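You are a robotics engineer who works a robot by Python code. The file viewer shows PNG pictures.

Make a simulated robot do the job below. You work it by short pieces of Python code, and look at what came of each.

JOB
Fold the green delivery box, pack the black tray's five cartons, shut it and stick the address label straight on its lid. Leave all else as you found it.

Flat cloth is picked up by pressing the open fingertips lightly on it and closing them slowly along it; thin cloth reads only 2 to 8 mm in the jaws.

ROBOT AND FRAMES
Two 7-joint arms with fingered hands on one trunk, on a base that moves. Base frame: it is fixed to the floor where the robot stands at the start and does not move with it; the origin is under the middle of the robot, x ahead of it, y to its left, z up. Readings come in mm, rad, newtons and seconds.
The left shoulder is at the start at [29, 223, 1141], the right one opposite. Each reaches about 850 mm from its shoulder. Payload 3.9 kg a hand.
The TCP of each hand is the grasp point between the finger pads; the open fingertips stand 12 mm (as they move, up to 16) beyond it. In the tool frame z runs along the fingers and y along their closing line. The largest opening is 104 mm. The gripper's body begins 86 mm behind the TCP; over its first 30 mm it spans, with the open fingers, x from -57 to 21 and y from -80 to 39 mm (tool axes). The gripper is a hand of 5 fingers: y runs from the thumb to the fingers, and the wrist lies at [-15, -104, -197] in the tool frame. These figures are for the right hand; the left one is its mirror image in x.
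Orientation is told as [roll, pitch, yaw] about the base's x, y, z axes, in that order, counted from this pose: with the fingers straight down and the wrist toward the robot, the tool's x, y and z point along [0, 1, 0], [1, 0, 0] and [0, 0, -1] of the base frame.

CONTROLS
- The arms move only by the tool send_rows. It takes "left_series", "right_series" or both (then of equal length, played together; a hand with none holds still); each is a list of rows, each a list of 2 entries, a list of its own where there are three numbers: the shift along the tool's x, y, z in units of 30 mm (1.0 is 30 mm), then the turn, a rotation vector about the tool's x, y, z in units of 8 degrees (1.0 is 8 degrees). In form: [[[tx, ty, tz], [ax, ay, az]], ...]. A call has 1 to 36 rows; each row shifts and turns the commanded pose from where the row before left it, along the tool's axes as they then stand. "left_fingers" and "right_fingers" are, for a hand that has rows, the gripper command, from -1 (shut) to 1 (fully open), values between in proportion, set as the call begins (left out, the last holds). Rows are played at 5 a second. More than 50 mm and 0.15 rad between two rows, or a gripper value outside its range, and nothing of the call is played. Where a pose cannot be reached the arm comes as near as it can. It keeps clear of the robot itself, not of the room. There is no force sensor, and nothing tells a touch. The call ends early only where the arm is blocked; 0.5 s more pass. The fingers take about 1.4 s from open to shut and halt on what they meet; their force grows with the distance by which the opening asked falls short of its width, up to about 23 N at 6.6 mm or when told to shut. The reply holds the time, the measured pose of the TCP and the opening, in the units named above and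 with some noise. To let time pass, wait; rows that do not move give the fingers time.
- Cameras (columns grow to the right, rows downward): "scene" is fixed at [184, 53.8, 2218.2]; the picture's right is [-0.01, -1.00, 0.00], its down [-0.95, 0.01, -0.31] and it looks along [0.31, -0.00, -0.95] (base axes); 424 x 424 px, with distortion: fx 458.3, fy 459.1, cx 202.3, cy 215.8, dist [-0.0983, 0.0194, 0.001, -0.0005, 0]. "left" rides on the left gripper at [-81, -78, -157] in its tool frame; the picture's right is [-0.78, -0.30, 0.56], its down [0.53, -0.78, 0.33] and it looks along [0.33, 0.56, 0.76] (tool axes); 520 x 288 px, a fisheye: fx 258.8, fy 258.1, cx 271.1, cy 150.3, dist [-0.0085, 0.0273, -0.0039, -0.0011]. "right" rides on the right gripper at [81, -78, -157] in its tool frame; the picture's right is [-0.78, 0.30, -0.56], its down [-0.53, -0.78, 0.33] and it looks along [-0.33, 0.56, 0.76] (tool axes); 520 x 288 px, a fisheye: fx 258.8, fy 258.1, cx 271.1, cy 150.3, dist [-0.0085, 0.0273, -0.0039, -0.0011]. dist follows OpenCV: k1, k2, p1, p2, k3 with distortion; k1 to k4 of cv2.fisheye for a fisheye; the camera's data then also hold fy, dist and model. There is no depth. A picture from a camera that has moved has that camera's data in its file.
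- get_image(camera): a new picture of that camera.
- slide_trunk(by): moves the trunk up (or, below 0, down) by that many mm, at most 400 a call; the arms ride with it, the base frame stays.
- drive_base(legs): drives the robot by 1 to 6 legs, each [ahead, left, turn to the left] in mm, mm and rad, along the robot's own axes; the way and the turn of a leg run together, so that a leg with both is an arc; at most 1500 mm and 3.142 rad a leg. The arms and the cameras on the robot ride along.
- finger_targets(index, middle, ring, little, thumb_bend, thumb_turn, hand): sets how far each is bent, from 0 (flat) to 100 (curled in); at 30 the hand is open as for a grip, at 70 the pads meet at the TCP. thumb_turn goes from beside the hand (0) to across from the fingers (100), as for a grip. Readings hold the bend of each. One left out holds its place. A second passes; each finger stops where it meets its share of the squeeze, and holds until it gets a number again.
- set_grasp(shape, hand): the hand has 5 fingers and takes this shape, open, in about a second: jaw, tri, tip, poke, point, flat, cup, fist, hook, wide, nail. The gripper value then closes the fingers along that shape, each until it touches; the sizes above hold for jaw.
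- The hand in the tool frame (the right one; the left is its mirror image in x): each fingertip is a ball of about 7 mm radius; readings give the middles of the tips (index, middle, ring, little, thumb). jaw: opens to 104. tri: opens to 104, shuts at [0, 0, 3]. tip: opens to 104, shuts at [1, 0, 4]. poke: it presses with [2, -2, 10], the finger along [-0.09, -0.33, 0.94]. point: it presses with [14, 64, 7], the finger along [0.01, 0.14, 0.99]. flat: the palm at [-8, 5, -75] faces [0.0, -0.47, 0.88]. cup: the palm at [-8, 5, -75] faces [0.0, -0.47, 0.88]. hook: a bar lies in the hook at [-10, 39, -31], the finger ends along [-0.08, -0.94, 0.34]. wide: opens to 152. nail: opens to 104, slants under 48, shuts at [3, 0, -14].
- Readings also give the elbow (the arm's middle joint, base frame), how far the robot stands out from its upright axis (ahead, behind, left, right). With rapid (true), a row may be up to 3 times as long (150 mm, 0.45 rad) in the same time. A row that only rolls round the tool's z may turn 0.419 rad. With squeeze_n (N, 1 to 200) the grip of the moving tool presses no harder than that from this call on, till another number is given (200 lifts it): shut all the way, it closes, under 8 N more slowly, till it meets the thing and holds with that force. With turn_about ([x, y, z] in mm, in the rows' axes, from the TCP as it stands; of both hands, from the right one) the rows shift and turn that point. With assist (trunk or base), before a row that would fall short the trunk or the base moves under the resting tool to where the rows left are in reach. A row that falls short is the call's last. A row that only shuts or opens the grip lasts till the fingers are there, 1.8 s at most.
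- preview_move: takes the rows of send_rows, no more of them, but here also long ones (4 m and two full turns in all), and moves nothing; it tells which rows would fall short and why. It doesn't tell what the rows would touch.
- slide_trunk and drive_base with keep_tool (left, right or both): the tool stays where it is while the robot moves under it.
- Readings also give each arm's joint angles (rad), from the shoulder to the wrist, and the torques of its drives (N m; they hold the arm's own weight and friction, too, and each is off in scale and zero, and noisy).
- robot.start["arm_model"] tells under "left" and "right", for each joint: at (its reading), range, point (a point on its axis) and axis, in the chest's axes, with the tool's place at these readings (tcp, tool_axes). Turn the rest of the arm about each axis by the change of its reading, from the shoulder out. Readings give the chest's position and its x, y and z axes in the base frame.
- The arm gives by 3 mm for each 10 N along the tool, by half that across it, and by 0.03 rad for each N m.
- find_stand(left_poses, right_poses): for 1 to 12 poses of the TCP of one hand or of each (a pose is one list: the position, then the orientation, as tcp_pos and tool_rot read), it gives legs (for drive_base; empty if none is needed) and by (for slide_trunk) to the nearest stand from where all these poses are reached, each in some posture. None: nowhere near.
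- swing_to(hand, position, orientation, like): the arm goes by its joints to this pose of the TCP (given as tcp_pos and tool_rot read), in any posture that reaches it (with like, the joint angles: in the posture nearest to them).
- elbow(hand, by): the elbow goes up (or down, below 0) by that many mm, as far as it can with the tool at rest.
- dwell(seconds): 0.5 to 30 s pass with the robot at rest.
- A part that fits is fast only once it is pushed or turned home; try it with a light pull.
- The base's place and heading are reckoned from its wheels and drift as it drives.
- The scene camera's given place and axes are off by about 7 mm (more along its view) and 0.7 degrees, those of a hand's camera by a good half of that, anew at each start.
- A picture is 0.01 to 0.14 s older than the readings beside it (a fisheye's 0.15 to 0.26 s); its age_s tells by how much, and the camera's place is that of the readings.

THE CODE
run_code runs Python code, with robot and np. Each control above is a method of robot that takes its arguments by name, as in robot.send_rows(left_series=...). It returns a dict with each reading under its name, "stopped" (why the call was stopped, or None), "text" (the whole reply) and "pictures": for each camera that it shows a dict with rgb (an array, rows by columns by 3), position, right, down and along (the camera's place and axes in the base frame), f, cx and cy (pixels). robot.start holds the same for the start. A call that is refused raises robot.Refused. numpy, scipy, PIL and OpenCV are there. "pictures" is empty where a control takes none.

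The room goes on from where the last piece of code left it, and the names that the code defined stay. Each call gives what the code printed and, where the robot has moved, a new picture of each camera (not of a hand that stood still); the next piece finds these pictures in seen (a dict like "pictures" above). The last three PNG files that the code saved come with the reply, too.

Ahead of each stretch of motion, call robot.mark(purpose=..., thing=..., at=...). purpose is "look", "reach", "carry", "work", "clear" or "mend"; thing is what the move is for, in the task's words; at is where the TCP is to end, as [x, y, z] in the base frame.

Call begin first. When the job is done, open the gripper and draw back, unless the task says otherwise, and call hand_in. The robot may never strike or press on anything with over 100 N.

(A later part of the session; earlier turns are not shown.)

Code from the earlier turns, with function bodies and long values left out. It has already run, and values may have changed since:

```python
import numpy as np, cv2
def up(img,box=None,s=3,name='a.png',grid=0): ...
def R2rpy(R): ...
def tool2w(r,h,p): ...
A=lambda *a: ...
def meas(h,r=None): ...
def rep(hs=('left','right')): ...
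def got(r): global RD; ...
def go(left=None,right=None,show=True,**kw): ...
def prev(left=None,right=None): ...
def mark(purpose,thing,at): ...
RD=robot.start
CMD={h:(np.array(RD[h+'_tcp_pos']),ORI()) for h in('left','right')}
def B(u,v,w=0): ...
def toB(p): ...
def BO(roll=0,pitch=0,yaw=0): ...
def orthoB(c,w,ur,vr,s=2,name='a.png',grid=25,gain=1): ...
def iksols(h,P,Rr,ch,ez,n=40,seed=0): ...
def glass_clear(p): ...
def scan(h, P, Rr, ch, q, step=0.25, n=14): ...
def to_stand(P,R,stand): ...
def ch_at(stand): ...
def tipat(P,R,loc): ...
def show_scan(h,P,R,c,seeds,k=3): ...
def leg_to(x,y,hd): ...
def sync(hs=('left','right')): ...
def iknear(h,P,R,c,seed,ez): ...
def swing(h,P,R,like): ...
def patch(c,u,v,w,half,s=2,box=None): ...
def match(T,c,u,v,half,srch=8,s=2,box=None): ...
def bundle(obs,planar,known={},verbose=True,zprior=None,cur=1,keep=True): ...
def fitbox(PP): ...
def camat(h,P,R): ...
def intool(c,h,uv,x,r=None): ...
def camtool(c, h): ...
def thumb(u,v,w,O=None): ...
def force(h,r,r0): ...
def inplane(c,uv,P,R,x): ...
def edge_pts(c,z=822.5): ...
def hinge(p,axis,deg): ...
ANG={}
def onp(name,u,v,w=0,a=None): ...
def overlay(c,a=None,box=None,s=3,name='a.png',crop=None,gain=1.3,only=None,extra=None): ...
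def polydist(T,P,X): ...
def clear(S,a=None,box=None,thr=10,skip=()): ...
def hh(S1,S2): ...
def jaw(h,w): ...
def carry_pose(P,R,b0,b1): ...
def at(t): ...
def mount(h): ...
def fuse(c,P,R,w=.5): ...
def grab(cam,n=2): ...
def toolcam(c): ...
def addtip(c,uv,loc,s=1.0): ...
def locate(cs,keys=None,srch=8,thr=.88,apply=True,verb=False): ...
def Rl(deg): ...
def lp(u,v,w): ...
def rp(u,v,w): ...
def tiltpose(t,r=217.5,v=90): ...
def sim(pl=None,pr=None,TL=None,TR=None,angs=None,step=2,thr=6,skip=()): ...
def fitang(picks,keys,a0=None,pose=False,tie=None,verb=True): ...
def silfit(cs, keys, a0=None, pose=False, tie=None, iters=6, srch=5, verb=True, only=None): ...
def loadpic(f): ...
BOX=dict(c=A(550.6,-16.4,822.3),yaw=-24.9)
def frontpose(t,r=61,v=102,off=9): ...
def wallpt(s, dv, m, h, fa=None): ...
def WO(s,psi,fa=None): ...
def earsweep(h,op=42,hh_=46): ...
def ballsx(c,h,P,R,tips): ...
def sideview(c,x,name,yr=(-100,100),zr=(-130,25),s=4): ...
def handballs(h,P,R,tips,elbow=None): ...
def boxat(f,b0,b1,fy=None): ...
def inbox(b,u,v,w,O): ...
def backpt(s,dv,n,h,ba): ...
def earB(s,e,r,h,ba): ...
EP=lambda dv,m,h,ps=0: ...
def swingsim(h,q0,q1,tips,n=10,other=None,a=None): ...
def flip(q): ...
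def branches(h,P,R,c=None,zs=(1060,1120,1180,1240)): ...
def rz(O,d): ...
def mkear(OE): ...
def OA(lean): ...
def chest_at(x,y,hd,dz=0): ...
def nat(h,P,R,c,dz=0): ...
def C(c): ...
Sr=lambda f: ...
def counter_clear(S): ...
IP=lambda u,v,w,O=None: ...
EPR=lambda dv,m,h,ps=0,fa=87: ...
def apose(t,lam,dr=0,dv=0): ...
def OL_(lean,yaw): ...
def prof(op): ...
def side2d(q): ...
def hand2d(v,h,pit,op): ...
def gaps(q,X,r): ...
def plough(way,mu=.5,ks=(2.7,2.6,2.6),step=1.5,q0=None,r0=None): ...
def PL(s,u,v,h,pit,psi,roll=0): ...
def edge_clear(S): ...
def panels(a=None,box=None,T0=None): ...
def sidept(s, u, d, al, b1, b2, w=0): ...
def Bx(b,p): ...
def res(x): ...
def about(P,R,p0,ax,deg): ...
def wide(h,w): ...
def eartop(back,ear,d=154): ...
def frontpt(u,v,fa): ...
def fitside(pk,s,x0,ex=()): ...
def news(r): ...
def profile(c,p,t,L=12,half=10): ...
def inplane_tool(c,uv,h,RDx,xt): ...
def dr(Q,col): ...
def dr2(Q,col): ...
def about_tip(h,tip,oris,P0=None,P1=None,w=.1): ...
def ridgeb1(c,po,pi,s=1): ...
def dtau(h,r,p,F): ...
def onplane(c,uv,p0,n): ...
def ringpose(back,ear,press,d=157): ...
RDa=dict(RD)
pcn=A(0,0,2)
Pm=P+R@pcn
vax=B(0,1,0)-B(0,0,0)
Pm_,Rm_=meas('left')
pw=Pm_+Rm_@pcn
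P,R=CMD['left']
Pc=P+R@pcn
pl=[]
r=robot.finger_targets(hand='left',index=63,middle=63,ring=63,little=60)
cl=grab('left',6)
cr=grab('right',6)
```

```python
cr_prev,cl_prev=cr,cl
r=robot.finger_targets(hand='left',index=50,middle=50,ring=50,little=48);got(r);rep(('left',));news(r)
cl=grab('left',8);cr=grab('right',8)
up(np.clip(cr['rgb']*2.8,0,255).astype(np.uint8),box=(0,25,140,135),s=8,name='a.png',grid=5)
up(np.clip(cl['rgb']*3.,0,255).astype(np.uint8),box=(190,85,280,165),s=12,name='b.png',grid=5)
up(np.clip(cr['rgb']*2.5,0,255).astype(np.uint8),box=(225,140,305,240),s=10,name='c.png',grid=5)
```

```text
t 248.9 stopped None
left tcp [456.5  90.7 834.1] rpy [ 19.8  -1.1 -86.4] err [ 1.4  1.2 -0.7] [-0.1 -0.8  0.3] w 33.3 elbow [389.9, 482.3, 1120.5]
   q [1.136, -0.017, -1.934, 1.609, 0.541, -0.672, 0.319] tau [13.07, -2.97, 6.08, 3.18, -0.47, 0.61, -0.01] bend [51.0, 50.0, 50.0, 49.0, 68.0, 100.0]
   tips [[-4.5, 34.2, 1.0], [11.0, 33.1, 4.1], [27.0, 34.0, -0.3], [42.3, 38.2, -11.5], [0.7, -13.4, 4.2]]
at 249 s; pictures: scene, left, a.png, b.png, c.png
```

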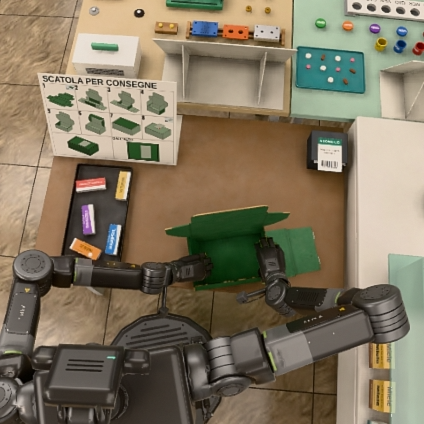

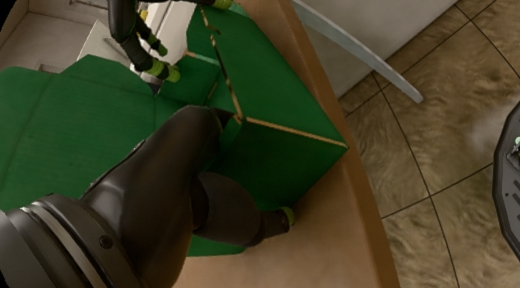

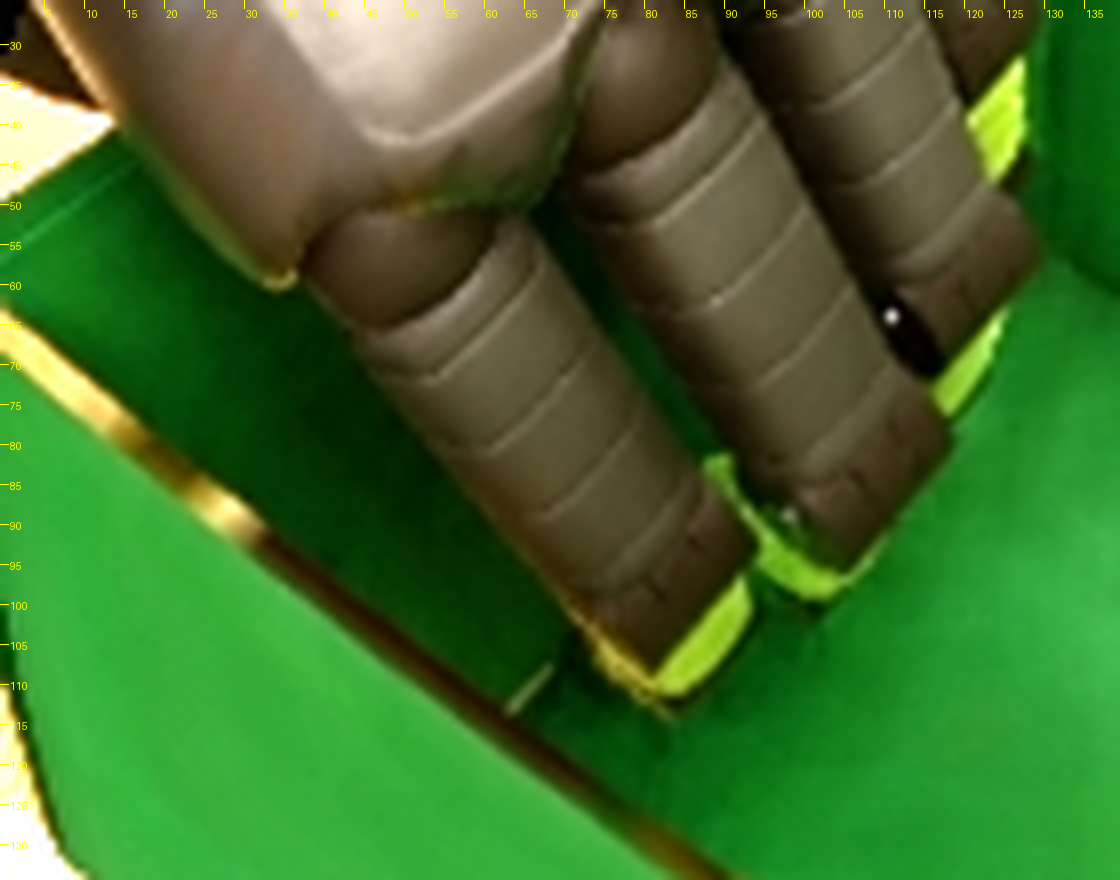

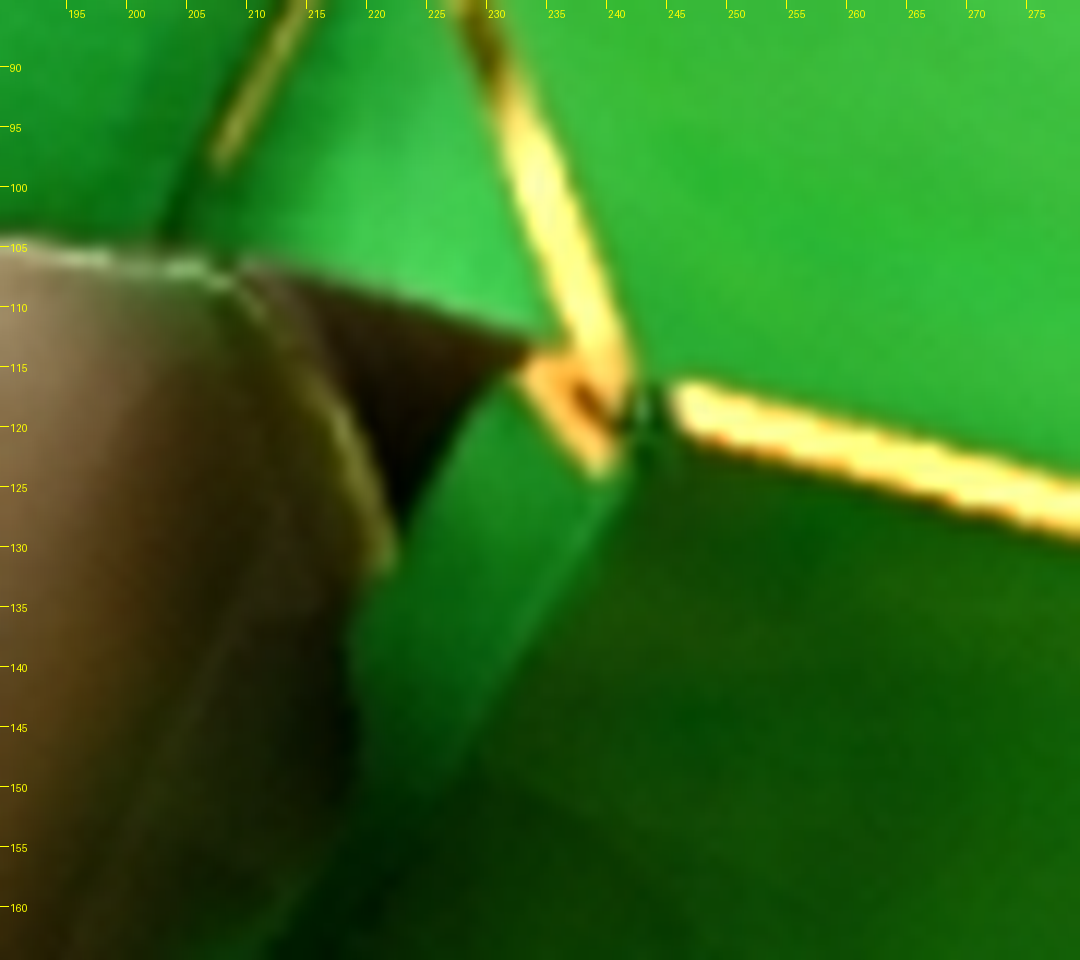

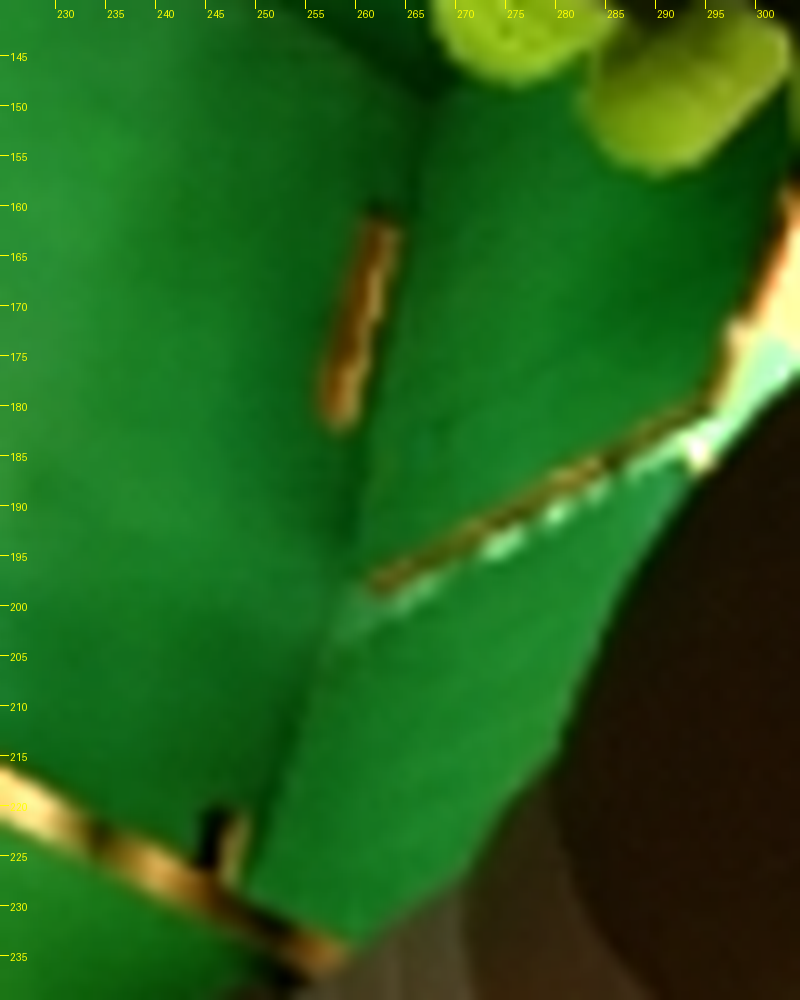

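```python
th=np.array(RD['left_fingertips'][4]);P,R=CMD['left'];Pt=P+R@th
yw=np.degrees(R2rpy(R))[2]-BOX['yaw']+1.5
pl=about_tip('left',th,[BO(26,-8,yw)],w=.07)
p1,R1=pl[-1];pal=A(-9,9,-79);pw=p1+R1@pal;print(toB(pw).round(1))
for f in (.25,.5,.75,1):
    p_,R_=about(p1,R1,pw,vax,-11.5*f);pl.append((p_+A(0,0,-9)*min(1,1.5*f)+vax*2*f,R_))
print([toB(p+R_@th).round(1).tolist() for p,R_ in pl])
r=prev(left=pl)
mark('mend','top of the left inner wall',pl[-1][0])
r=go(right=[CMD['right']],right_fingers=2*112/152-1,squeeze_n=20,show=False)
r=go(left=pl,squeeze_n=9)
print([toB(tool2w(RD,'left',t)).round(1).tolist() for t in RD['left_fingertips']])
r=robot.finger_targets(hand='left',index=73,middle=73,ring=73,little=62);got(r);rep()
print([toB(tool2w(RD,'left',t)).round(1).tolist() for t in RD['left_fingertips']])
cl=grab('left',6);cr=grab('right',6)
up(np.clip(cr['rgb']*2.8,0,255).astype(np.uint8),box=(0,25,140,135),s=8,name='a.png',grid=5)
up(np.clip(cl['rgb']*3.,0,255).astype(np.uint8),box=(170,90,260,170),s=12,name='b.png',grid=5)
```

```text
[-54.2 116.9  81.5]
[[-8.4, 126.5, 8.6], [-8.4, 126.5, 8.6], [-8.4, 126.5, 8.6], [-8.4, 126.5, 8.6], [-4.8, 127.0, 7.6], [-1.3, 127.5, 6.8], [2.1, 128.0, 7.3], [5.3, 128.5, 10.2]]
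8 rows: every row is in reach
left fingertips at the last pose, as now bent (base frame): [[467.0, 60.0, 837.0], [482.0, 63.0, 844.0], [492.0, 64.0, 857.0], [496.0, 63.0, 877.0], [471.0, 107.0, 833.0]]
t 252.3 stopped None
left tcp [468.4  91.  844.3] rpy [ 35.9  -7.2 -85.8] err [ 1.2 -2.8  7.3] [-0.2  1.6  0.7] w 36.5 elbow [351.3, 504.5, 1065.7]
   q [0.929, 0.073, -1.847, 1.7, -0.005, -0.775, 0.391] tau [7.14, 1.3, -1.25, 0.06, 0.29, -0.96, -0.6] bend [50.0, 50.0, 50.0, 48.0, 68.0, 100.0]
   tips [[-4.7, 34.5, 1.6], [11.0, 33.1, 4.1], [27.0, 34.0, -0.3], [42.3, 38.2, -11.5], [-0.1, -15.5, 5.0]]
[[-3.5, 78.5, 22.3], [10.8, 79.8, 29.3], [21.2, 79.8, 42.2], [26.8, 77.5, 60.7], [5.7, 127.6, 16.0]]
t 253.6 stopped None
left tcp [468.5  90.8 844.2] rpy [ 36.1  -7.1 -85.8] err [ 1.3 -3.   7.2] [-0.   1.5  0.7] w 32.7 elbow [351.3, 504.5, 1065.7]
   q [0.929, 0.073, -1.847, 1.7, -0.007, -0.778, 0.391] tau [7.97, 2.66, -1.23, 0.26, 0.32, -0.81, -0.5] bend [52.0, 56.0, 59.0, 58.0, 68.0, 100.0]
   tips [[-6.0, 31.4, 2.9], [11.0, 25.3, 4.1], [29.8, 20.8, -0.2], [44.2, 24.6, -10.6], [-0.1, -15.5, 5.0]]
right tcp [ 466.7 -115.8  883.7] rpy [ -0.5 -10.3   7.2] err [ 0.  -0.7  4.7] [-0.3 -1.4 -0.1] w 114.0 elbow [270.3, -293.5, 1315.0]
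   q [-0.438, 1.794, -0.698, 2.267, 2.56, 0.757, -0.895] tau [2.57, 10.59, 2.59, 0.96, 0.15, -0.38, 0.11] bend [29.0, 28.0, 25.0, 27.0, 38.0, 97.0]
   tips [[6.3, 62.6, 0.0], [-11.1, 62.7, 2.2], [-27.5, 66.7, -3.6], [-43.2, 61.0, -22.2], [-0.3, -62.8, -0.9]]
[[-3.5, 81.2, 20.0], [11.4, 87.3, 28.2], [24.5, 92.6, 42.1], [29.8, 90.6, 59.3], [5.8, 127.4, 15.9]]
at 254 s; pictures: scene, right, left, a.png, b.png
```

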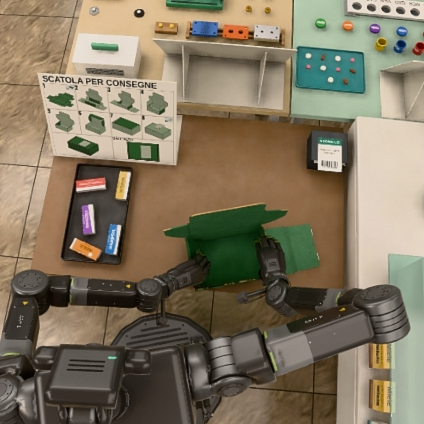

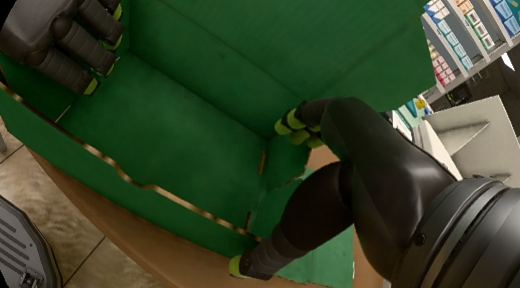

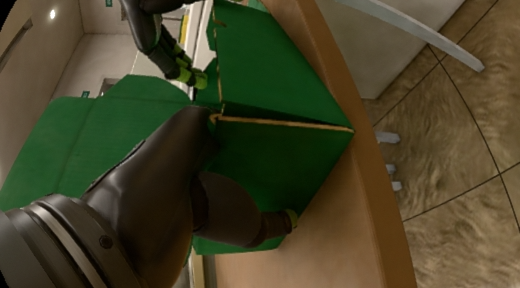

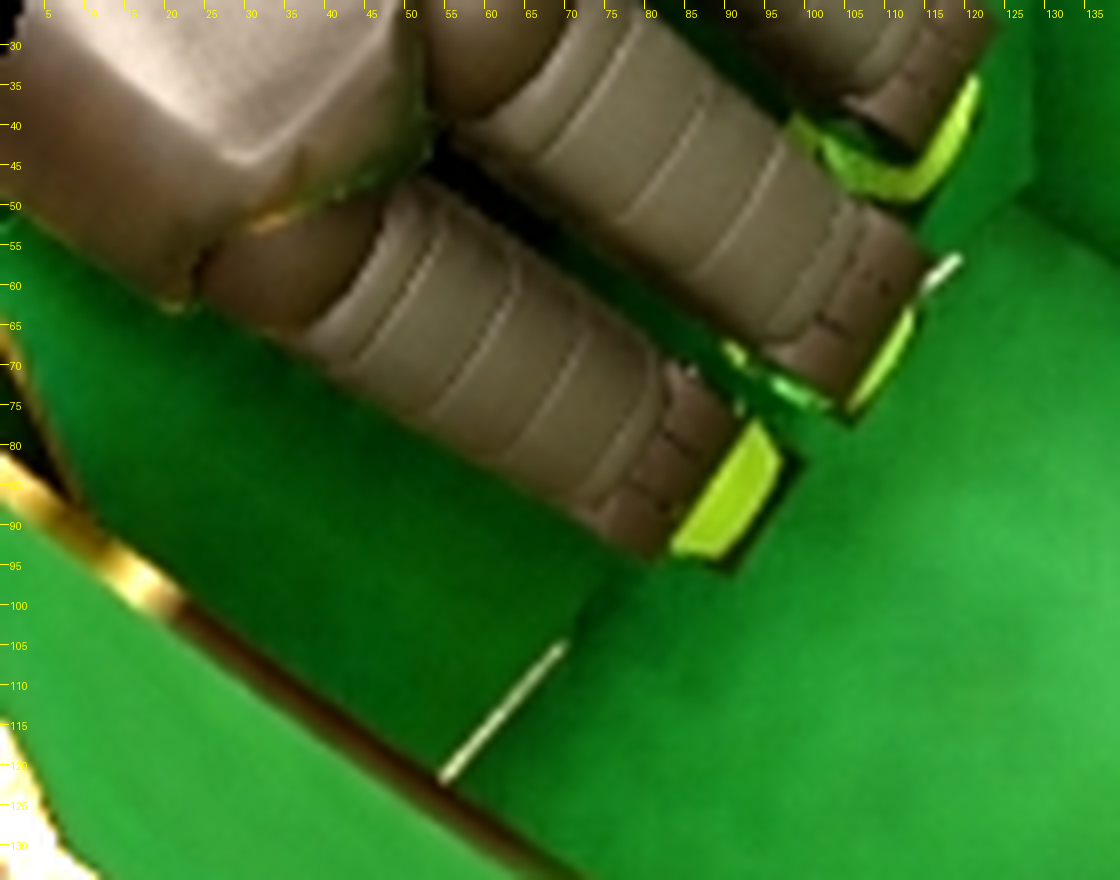

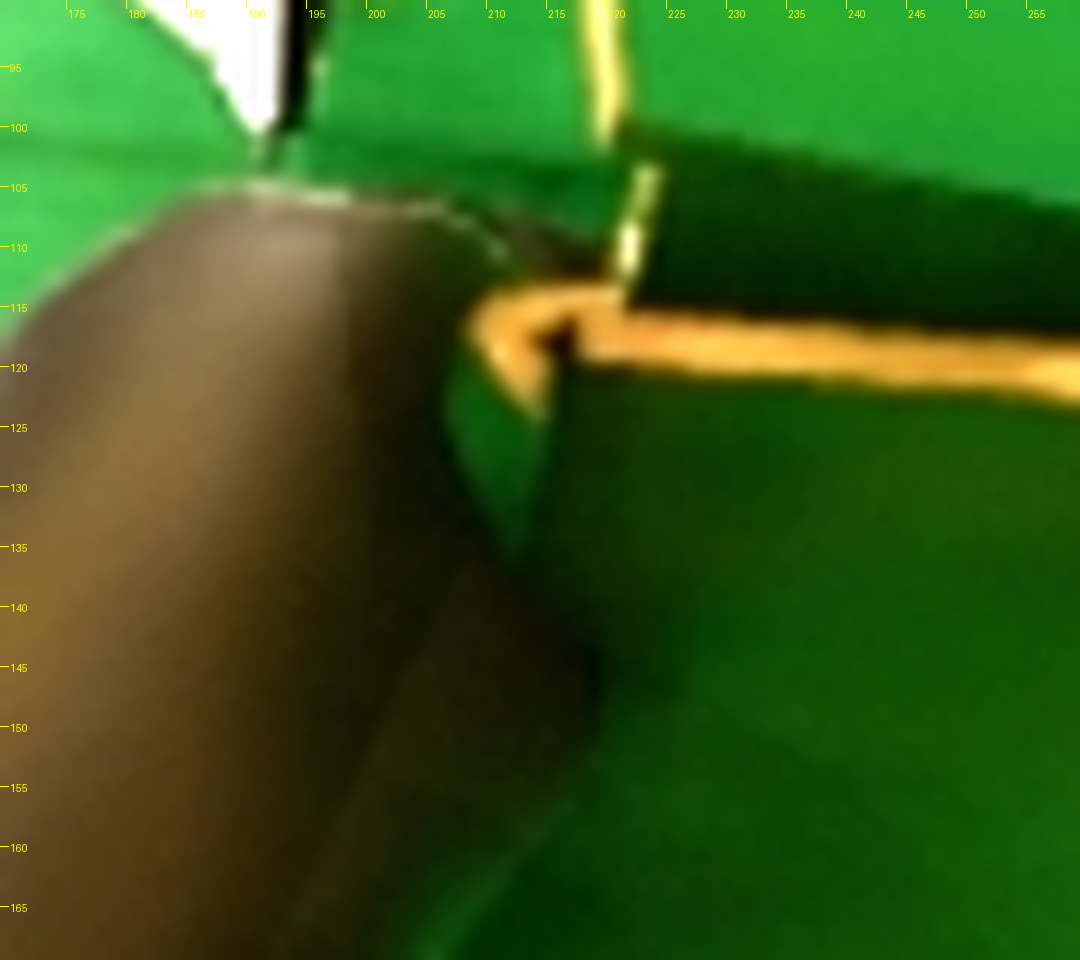

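```python
cs=grab('scene',3)
pk=[(cl,(353,130),'base',-76.5,117),(cl,(221,101),'front',-154,114.5),(cl,(218,117.5),'outL',-77,196),
(cr,(7.5,138.5),'base',-76.5,117),(cr,(55,122),'inL',-52,283),(cr,(70,105),'inL',-28,283),(cr,(119.5,57),'inL',52,283),(cr,(351,280),'inR',-71,-279)]
up(np.clip(cr['rgb']*2.2,0,255).astype(np.uint8),s=2,name='b.png',grid=20)
overlay(cs,s=6,name='c.png',crop=(150,180,330,310),gain=1.5)
overlay(cr,dict(front=85,rollL=162,back=88),s=5,name='a.png',gain=2,crop=(200,90,380,288))
```

```text
at 254 s; pictures: b.png, c.png, a.png
```

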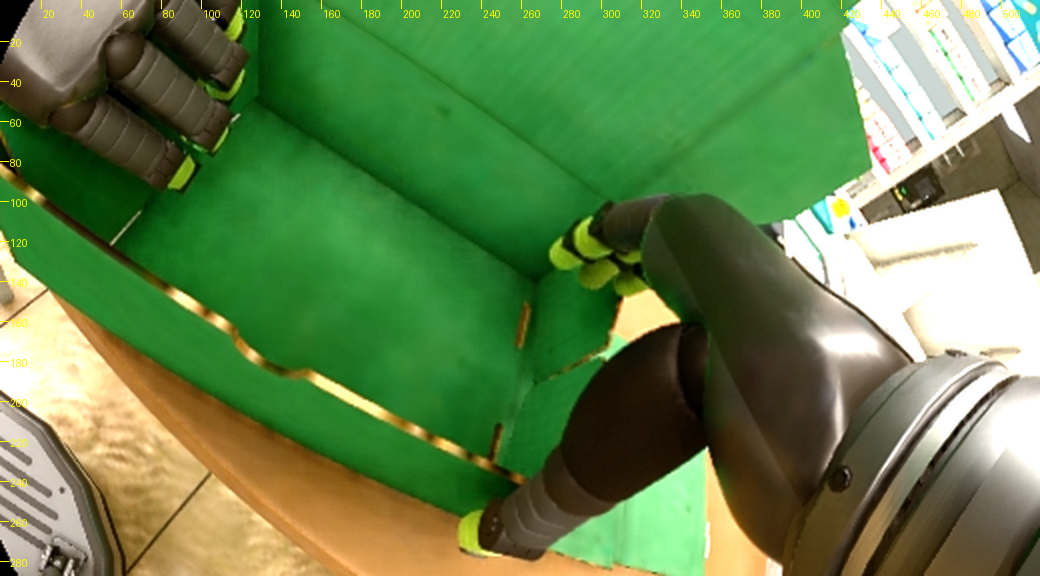

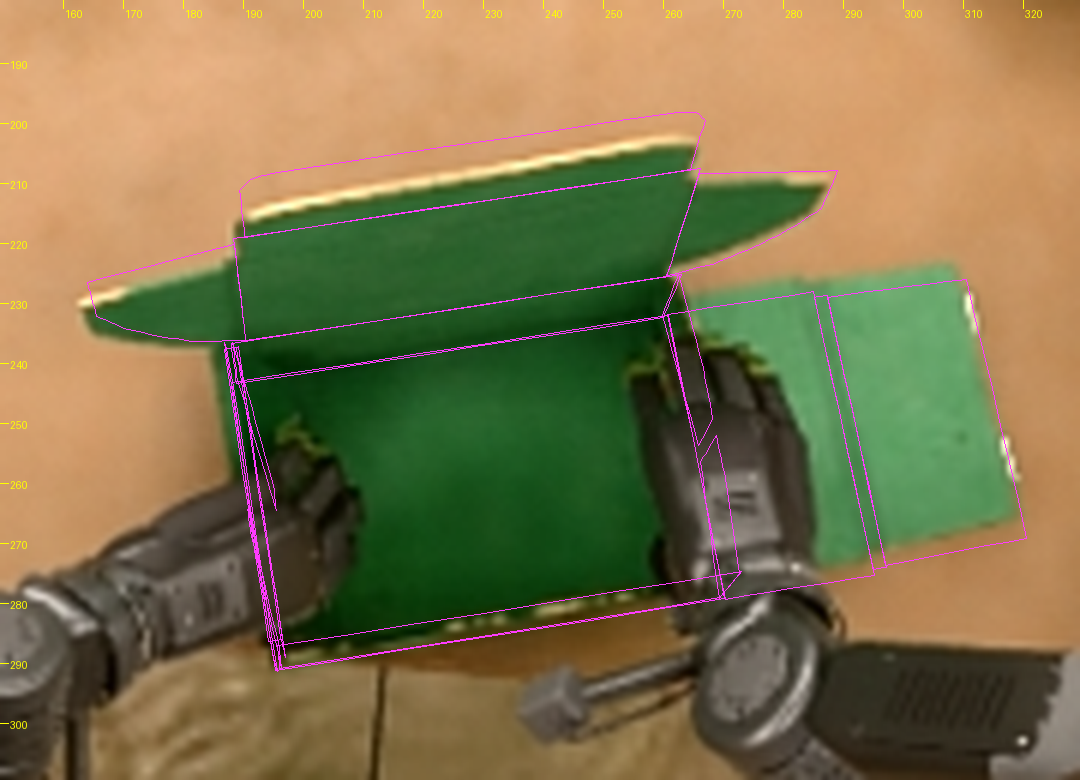

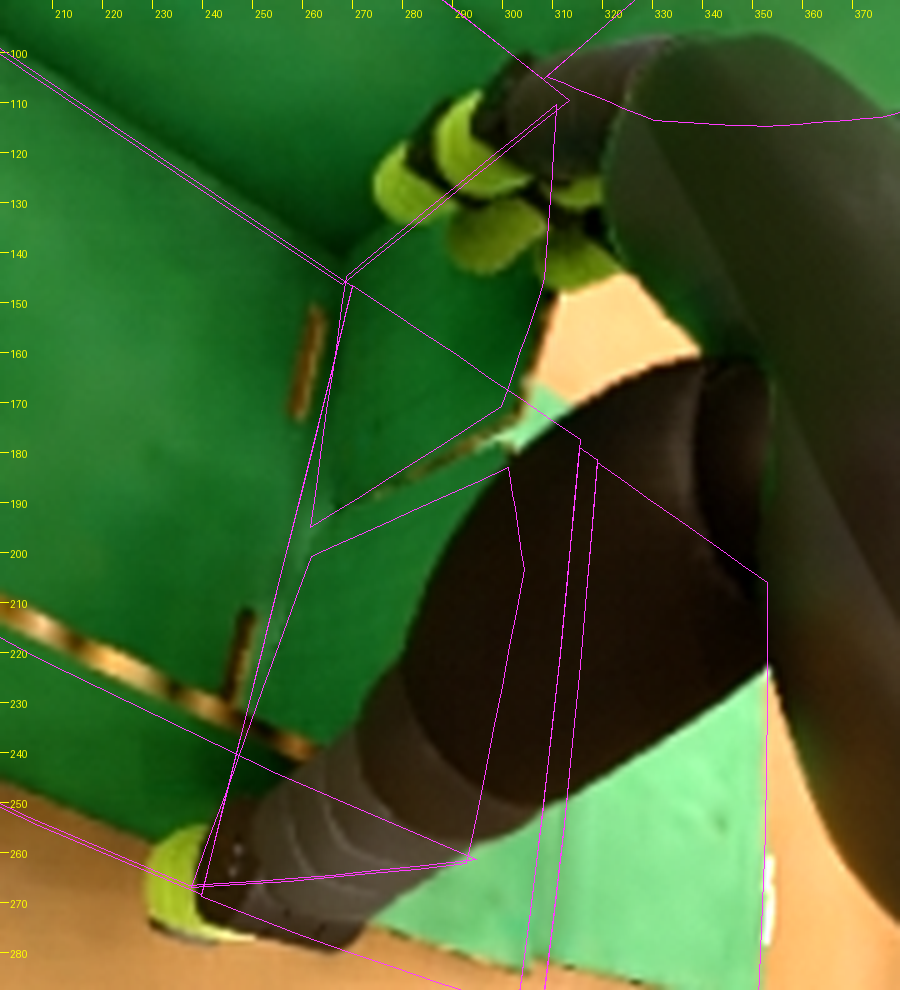

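```python
BOX.update(c=B(6.5,2.5,0),yaw=9.0);vax=B(0,1,0)-B(0,0,0);uax=B(1,0,0)-B(0,0,0)
th=np.array(RD['left_fingertips'][4]);P,R=CMD['left'];Pt=P+R@th
pl=[]
for f,dz in ((.3,4),(.8,4),(1,0),(1,-2)):
    p_,R_=about(P,R,Pt,uax,4.5*f);pl.append((p_+A(0,0,dz),R_))
print(np.degrees(R2rpy(pl[-1][1])).round(1))
P,R=CMD['right'];pr=[(P+uax*4*f+vax*1.5*f,R) for f in (.3,.6,1,1)]
mark('mend','left inner wall of the green box',pl[-1][0])
r=go(left=pl,right=pr,right_fingers=2*108/152-1,squeeze_n=16)
r=robot.finger_targets(hand='left',index=73,middle=73,ring=73,little=62);got(r);rep(('left',))
print([toB(tool2w(RD,'left',t)).round(1).tolist() for t in RD['left_fingertips']])
cl=grab('left',6);cr=grab('right',6)
up(np.clip(cr['rgb']*2.8,0,255).astype(np.uint8),box=(0,25,140,135),s=8,name='a.png',grid=5)
up(np.clip(cl['rgb']*3.,0,255).astype(np.uint8),box=(170,90,260,170),s=12,name='b.png',grid=5)
overlay(cr,dict(front=89,rollL=178,back=90),s=2,name='c.png',gain=2)
```

```text
[ 37.1  -2.7 -86.7]
t 255.0 stopped None
left tcp [467.1  91.8 841.7] rpy [ 36.1  -3.  -86.3] err [-0.2 -1.6  7.8] [-0.4  1.   0.3] w 32.3 elbow [358.8, 495.9, 1075.3]
   q [0.965, 0.033, -1.866, 1.682, 0.084, -0.824, 0.339] tau [7.2, 0.21, -1.67, -0.37, 0.62, -0.55, -0.43] bend [52.0, 58.0, 70.0, 62.0, 68.0, 100.0]
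   tips [[-6.0, 31.4, 2.9], [11.4, 23.5, 3.5], [28.4, 9.6, -1.8], [42.2, 20.3, -12.1], [1.7, -14.3, 4.1]]
right tcp [ 470.4 -111.2  885.5] rpy [ -0.7 -10.5   7.8] err [0.  1.8 6.5] [-0.5 -1.6  0.4] w 85.5 elbow [272.8, -292.1, 1315.2]
   q [-0.44, 1.791, -0.679, 2.264, 2.573, 0.75, -0.916] tau [2.48, 9.62, 1.36, 0.6, 0.54, -0.76, 0.39] bend [39.0, 38.0, 31.0, 42.0, 37.0, 98.0]
   tips [[6.0, 47.5, 4.8], [-10.4, 48.1, 4.2], [-28.3, 59.0, -3.4], [-42.4, 45.6, -14.4], [-1.1, -51.4, 3.2]]
t 256.6 stopped None
left tcp [466.8  91.3 841.5] rpy [ 35.9  -3.  -86.6] err [-0.5 -2.1  7.6] [-0.4  1.2  0. ] w 15.4 elbow [362.3, 493.2, 1074.4]
   q [0.967, 0.035, -1.868, 1.686, 0.084, -0.82, 0.337] tau [7.58, 0.41, -1.72, -0.77, 0.72, -0.65, -0.55] bend [70.0, 71.0, 73.0, 62.0, 69.0, 100.0]
   tips [[-5.4, 8.5, 2.8], [10.0, 6.6, 1.5], [26.3, 1.6, -4.8], [43.2, 20.8, -11.6], [1.7, -21.3, 4.7]]
[[-8.4, 102.6, 14.2], [3.5, 103.9, 24.2], [13.6, 108.7, 38.6], [21.4, 89.5, 55.0], [1.4, 131.7, 15.3]]
at 257 s; pictures: scene, right, left, a.png, b.png, c.png
```

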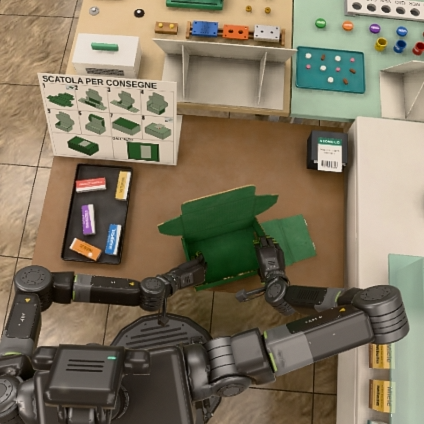

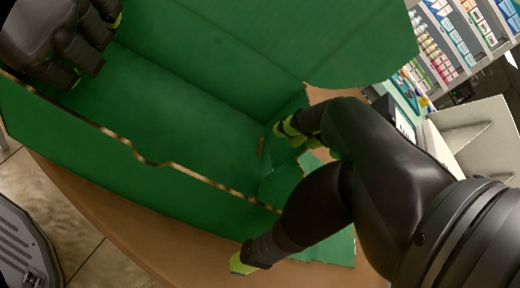

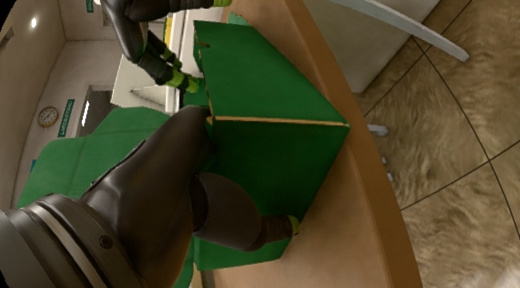

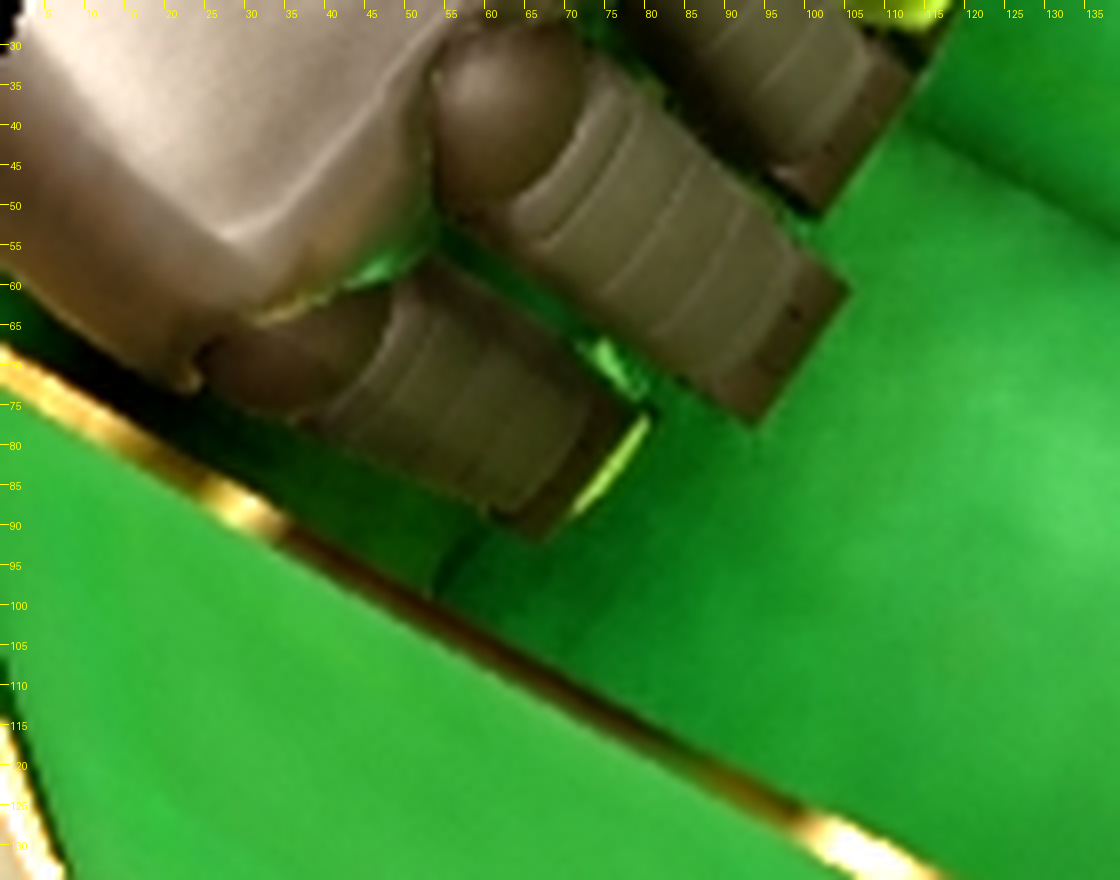

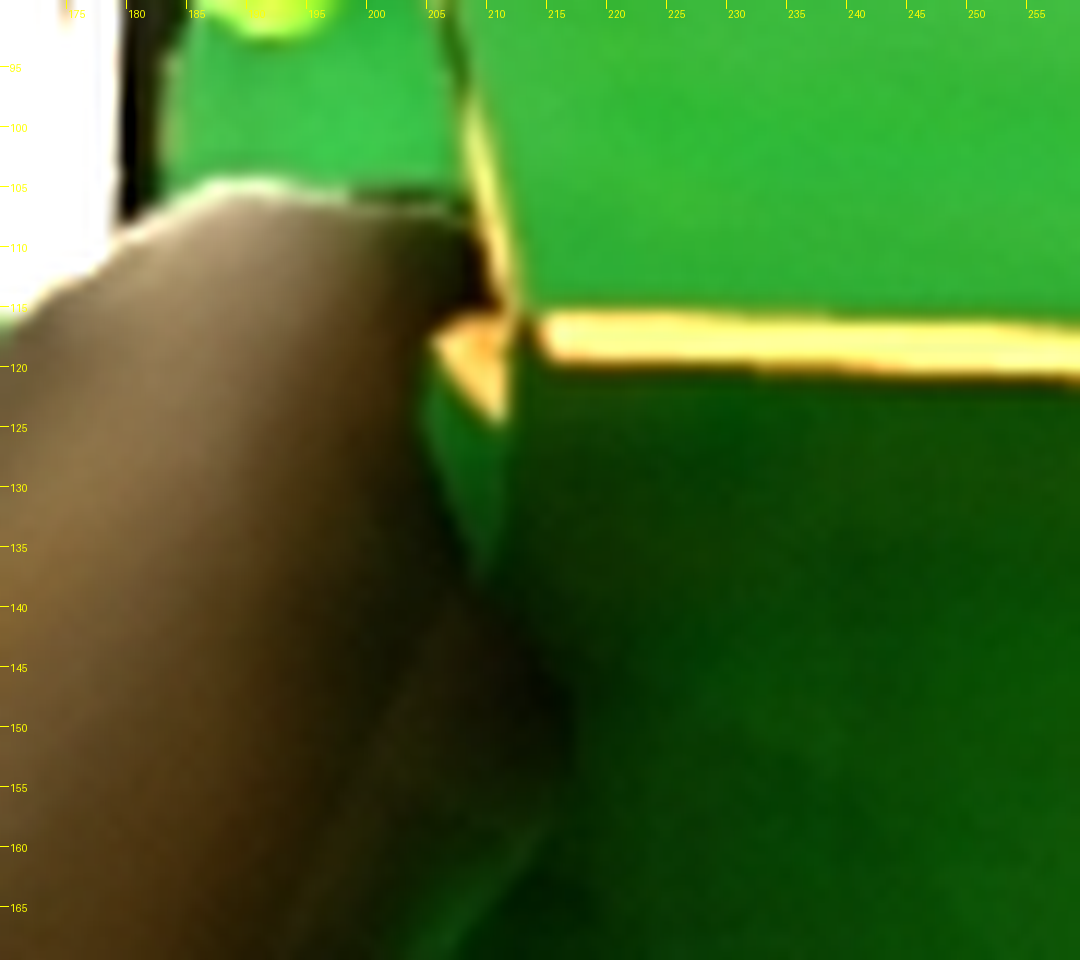

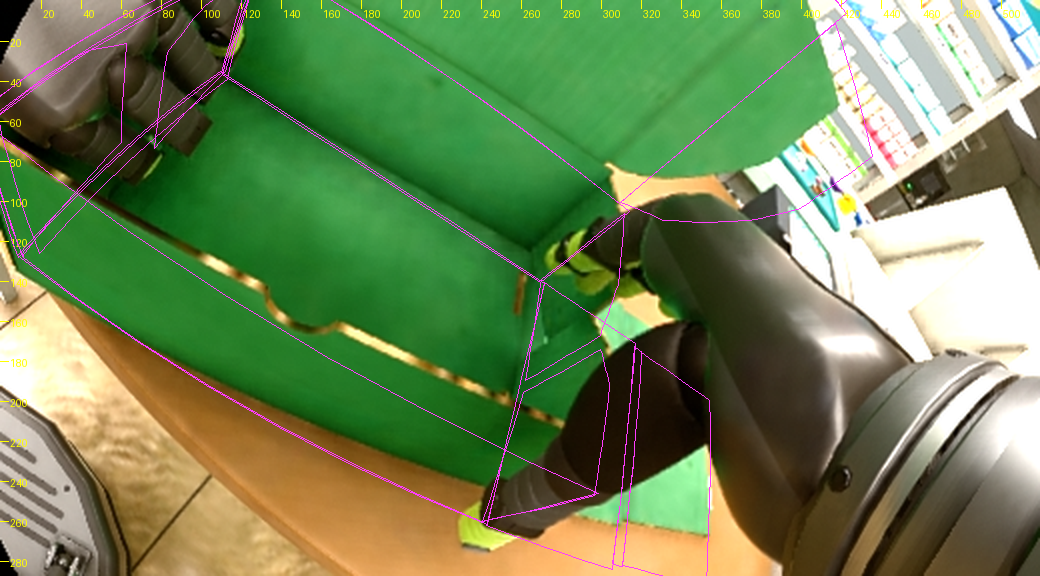

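```python
cs=grab('scene',4)
up(np.clip(cs['rgb']*1.5,0,255).astype(np.uint8),box=(140,170,330,310),s=6,name='c.png',grid=10)
up(np.clip(cr['rgb']*2.2,0,255).astype(np.uint8),box=(200,60,380,288),s=5,name='b.png',grid=10)
up(np.clip(cl['rgb']*2.2,0,255).astype(np.uint8),box=(130,0,380,288),s=4,name='a.png',grid=10)
rep(('right',))
```

```text
t 256.6 stopped None
right tcp [ 468.5 -112.5  881.8] rpy [-0.2 -9.6  7. ] err [-1.9  0.5  2.8] [-0.2 -0.6 -0.3] w 104.6 elbow [267.6, -295.0, 1314.2]
   q [-0.445, 1.787, -0.672, 2.258, 2.595, 0.737, -0.92] tau [4.7, 11.89, 3.29, 1.74, -0.39, 0.05, 0.14] bend [30.0, 29.0, 25.0, 29.0, 30.0, 98.0]
   tips [[5.8, 59.5, 3.2], [-11.2, 60.5, 2.9], [-27.9, 66.6, -2.5], [-43.1, 58.2, -19.7], [-0.4, -61.2, 0.7]]
at 257 s; pictures: c.png, b.png, a.png
```

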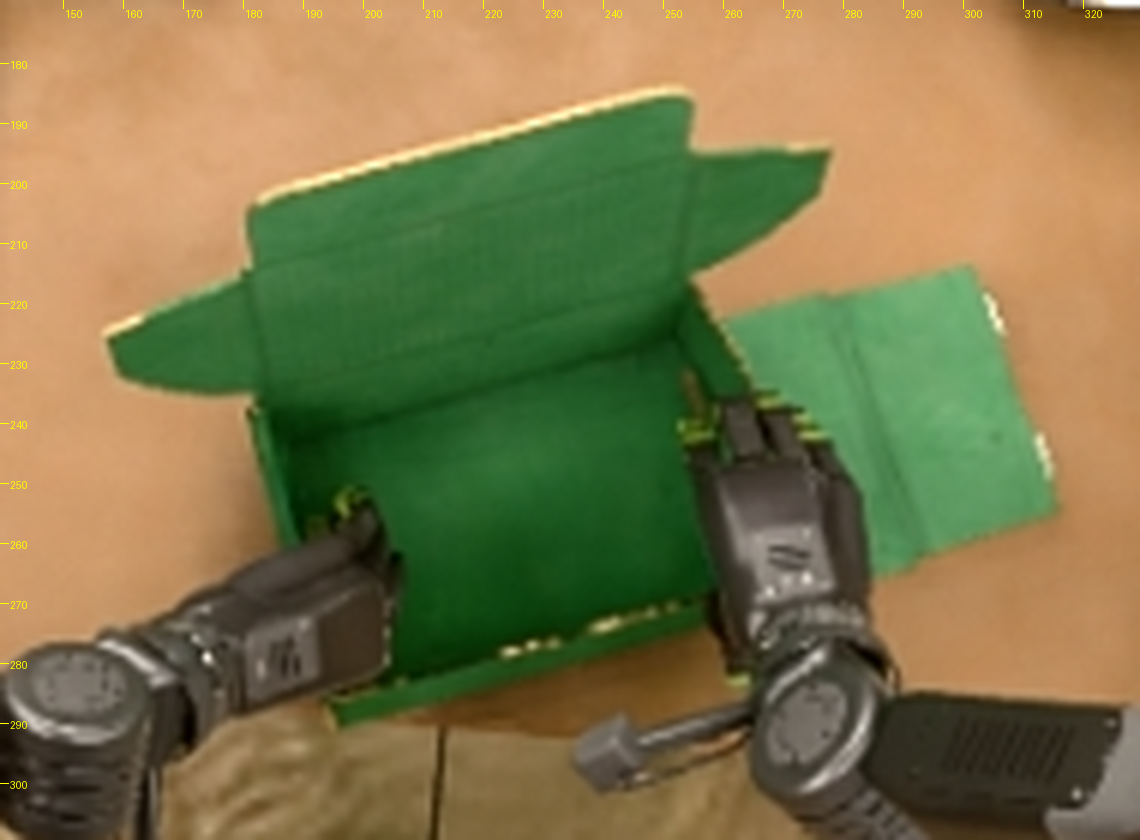

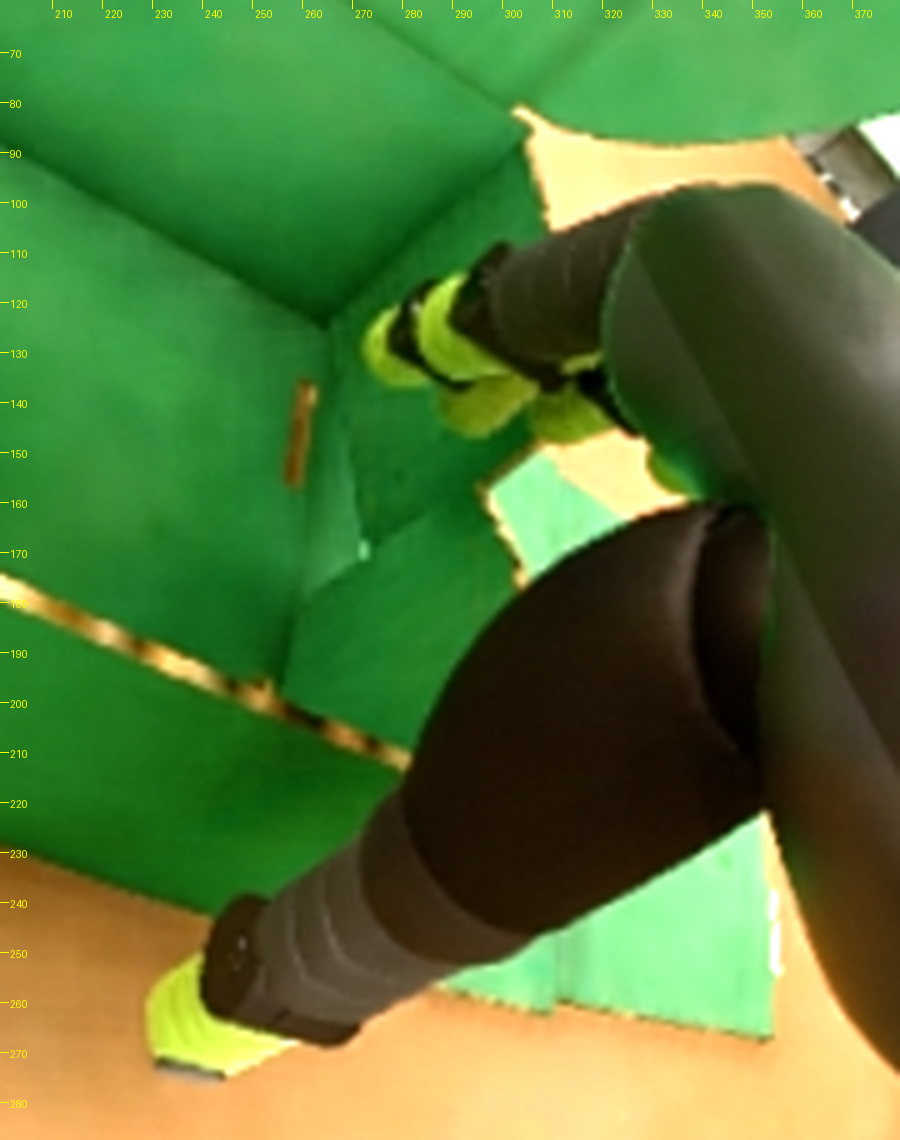

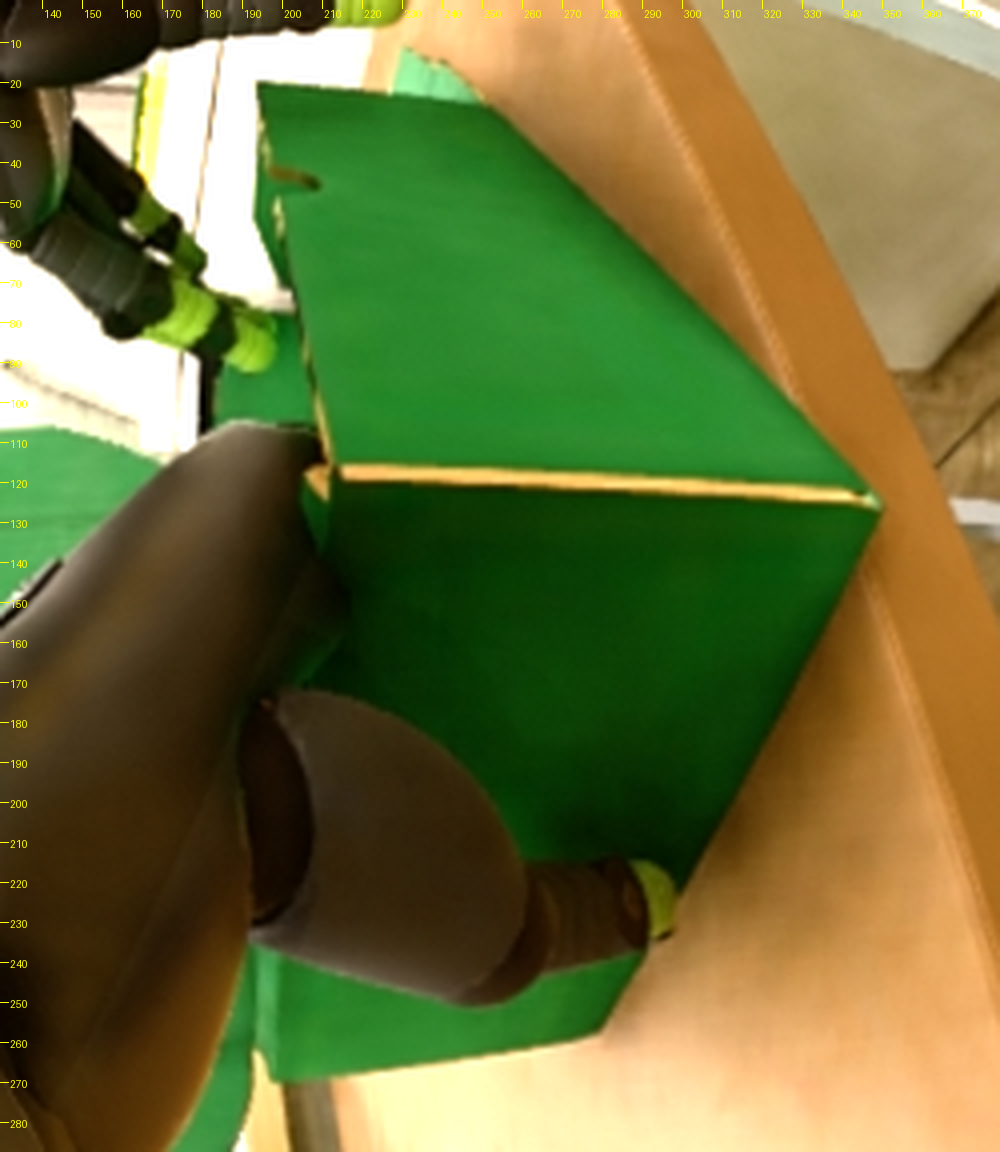

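```python
pk=[(cl,(350,126),'base',-76.5,117),(cl,(212.5,116),'front',-154,114.5),(cl,(214.5,117.5),'outL',-77,196),(cl,(194,20),'front',-154,-114.5),(cl,(251,26),'base',-76.5,-117),(cl,(280,258),'base',76.5,117),(cl,(196.5,270),'outL',77,196),
(cr,(265,125),'base',76.5,-114.5),(cr,(302,80),'lid',155,-107),(cr,(354,267),'inR',-71,-279),(cr,(296,157),'earFR',-138,-187),(cr,(272,170),'earBR',79,-187),(cr,(310,262),'outR',-77,-196),
(cs,(180.5,215),'lid',302,107),(cs,(254.5,195),'lid',302,-107),(cs,(157,225),'flapL',271,176),(cs,(278,194),'flapR',271,-176),(cs,(182,235),'back',155,114.5),(cs,(255,215.5),'back',155,-114.5),(cs,(301.5,213.5),'inR',71,-279),(cs,(316,254.5),'inR',-71,-279),(cs,(196,291),'base',-76.5,117)]
a,bx=fitang(pk,['front','back','lid','earBR','earFR','outL','tipL','tilt'],dict(front=91,back=84,lid=-1,outL=89,tipL=.1,tilt=.1,earBR=78),pose=True)
print(bx)
overlay(cl,a,bx,s=4,name='a.png',gain=2,crop=(130,0,380,288))
overlay(cr,a,bx,s=2,name='b.png',gain=2)
```

```text
{'front': 90.9, 'back': 82.2, 'lid': 1.3, 'earBR': 79.9, 'earFR': 84.9, 'outL': 87.6, 'tipL': 0.2, 'tilt': -0.6} [5.9 6.  5.9] res [-1.3 -1.6  2.2  0.6 -0.8  0.3 -1.2 -0.7  0.1 -0.5 -3.1 -1.1 -0.7  0.1
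 -1.2 -0.9 -1.8 -1.1 -0.3  0.3  0.6 -0.9 -0.4  1.1 -1.3 -0.4 -0.3 -0.1
  1.1 -0.2 -0.2  0.5  0.1 -0.6 -0.3  0.2 -0.4 -0.   0.5  0.3  0.7  0.9
 -0.2  0.4]
{'c': array([493.85793196, -10.78763674, 822.3       ]), 'yaw': np.float64(14.899058734877148)}
at 257 s; pictures: a.png, b.png
```

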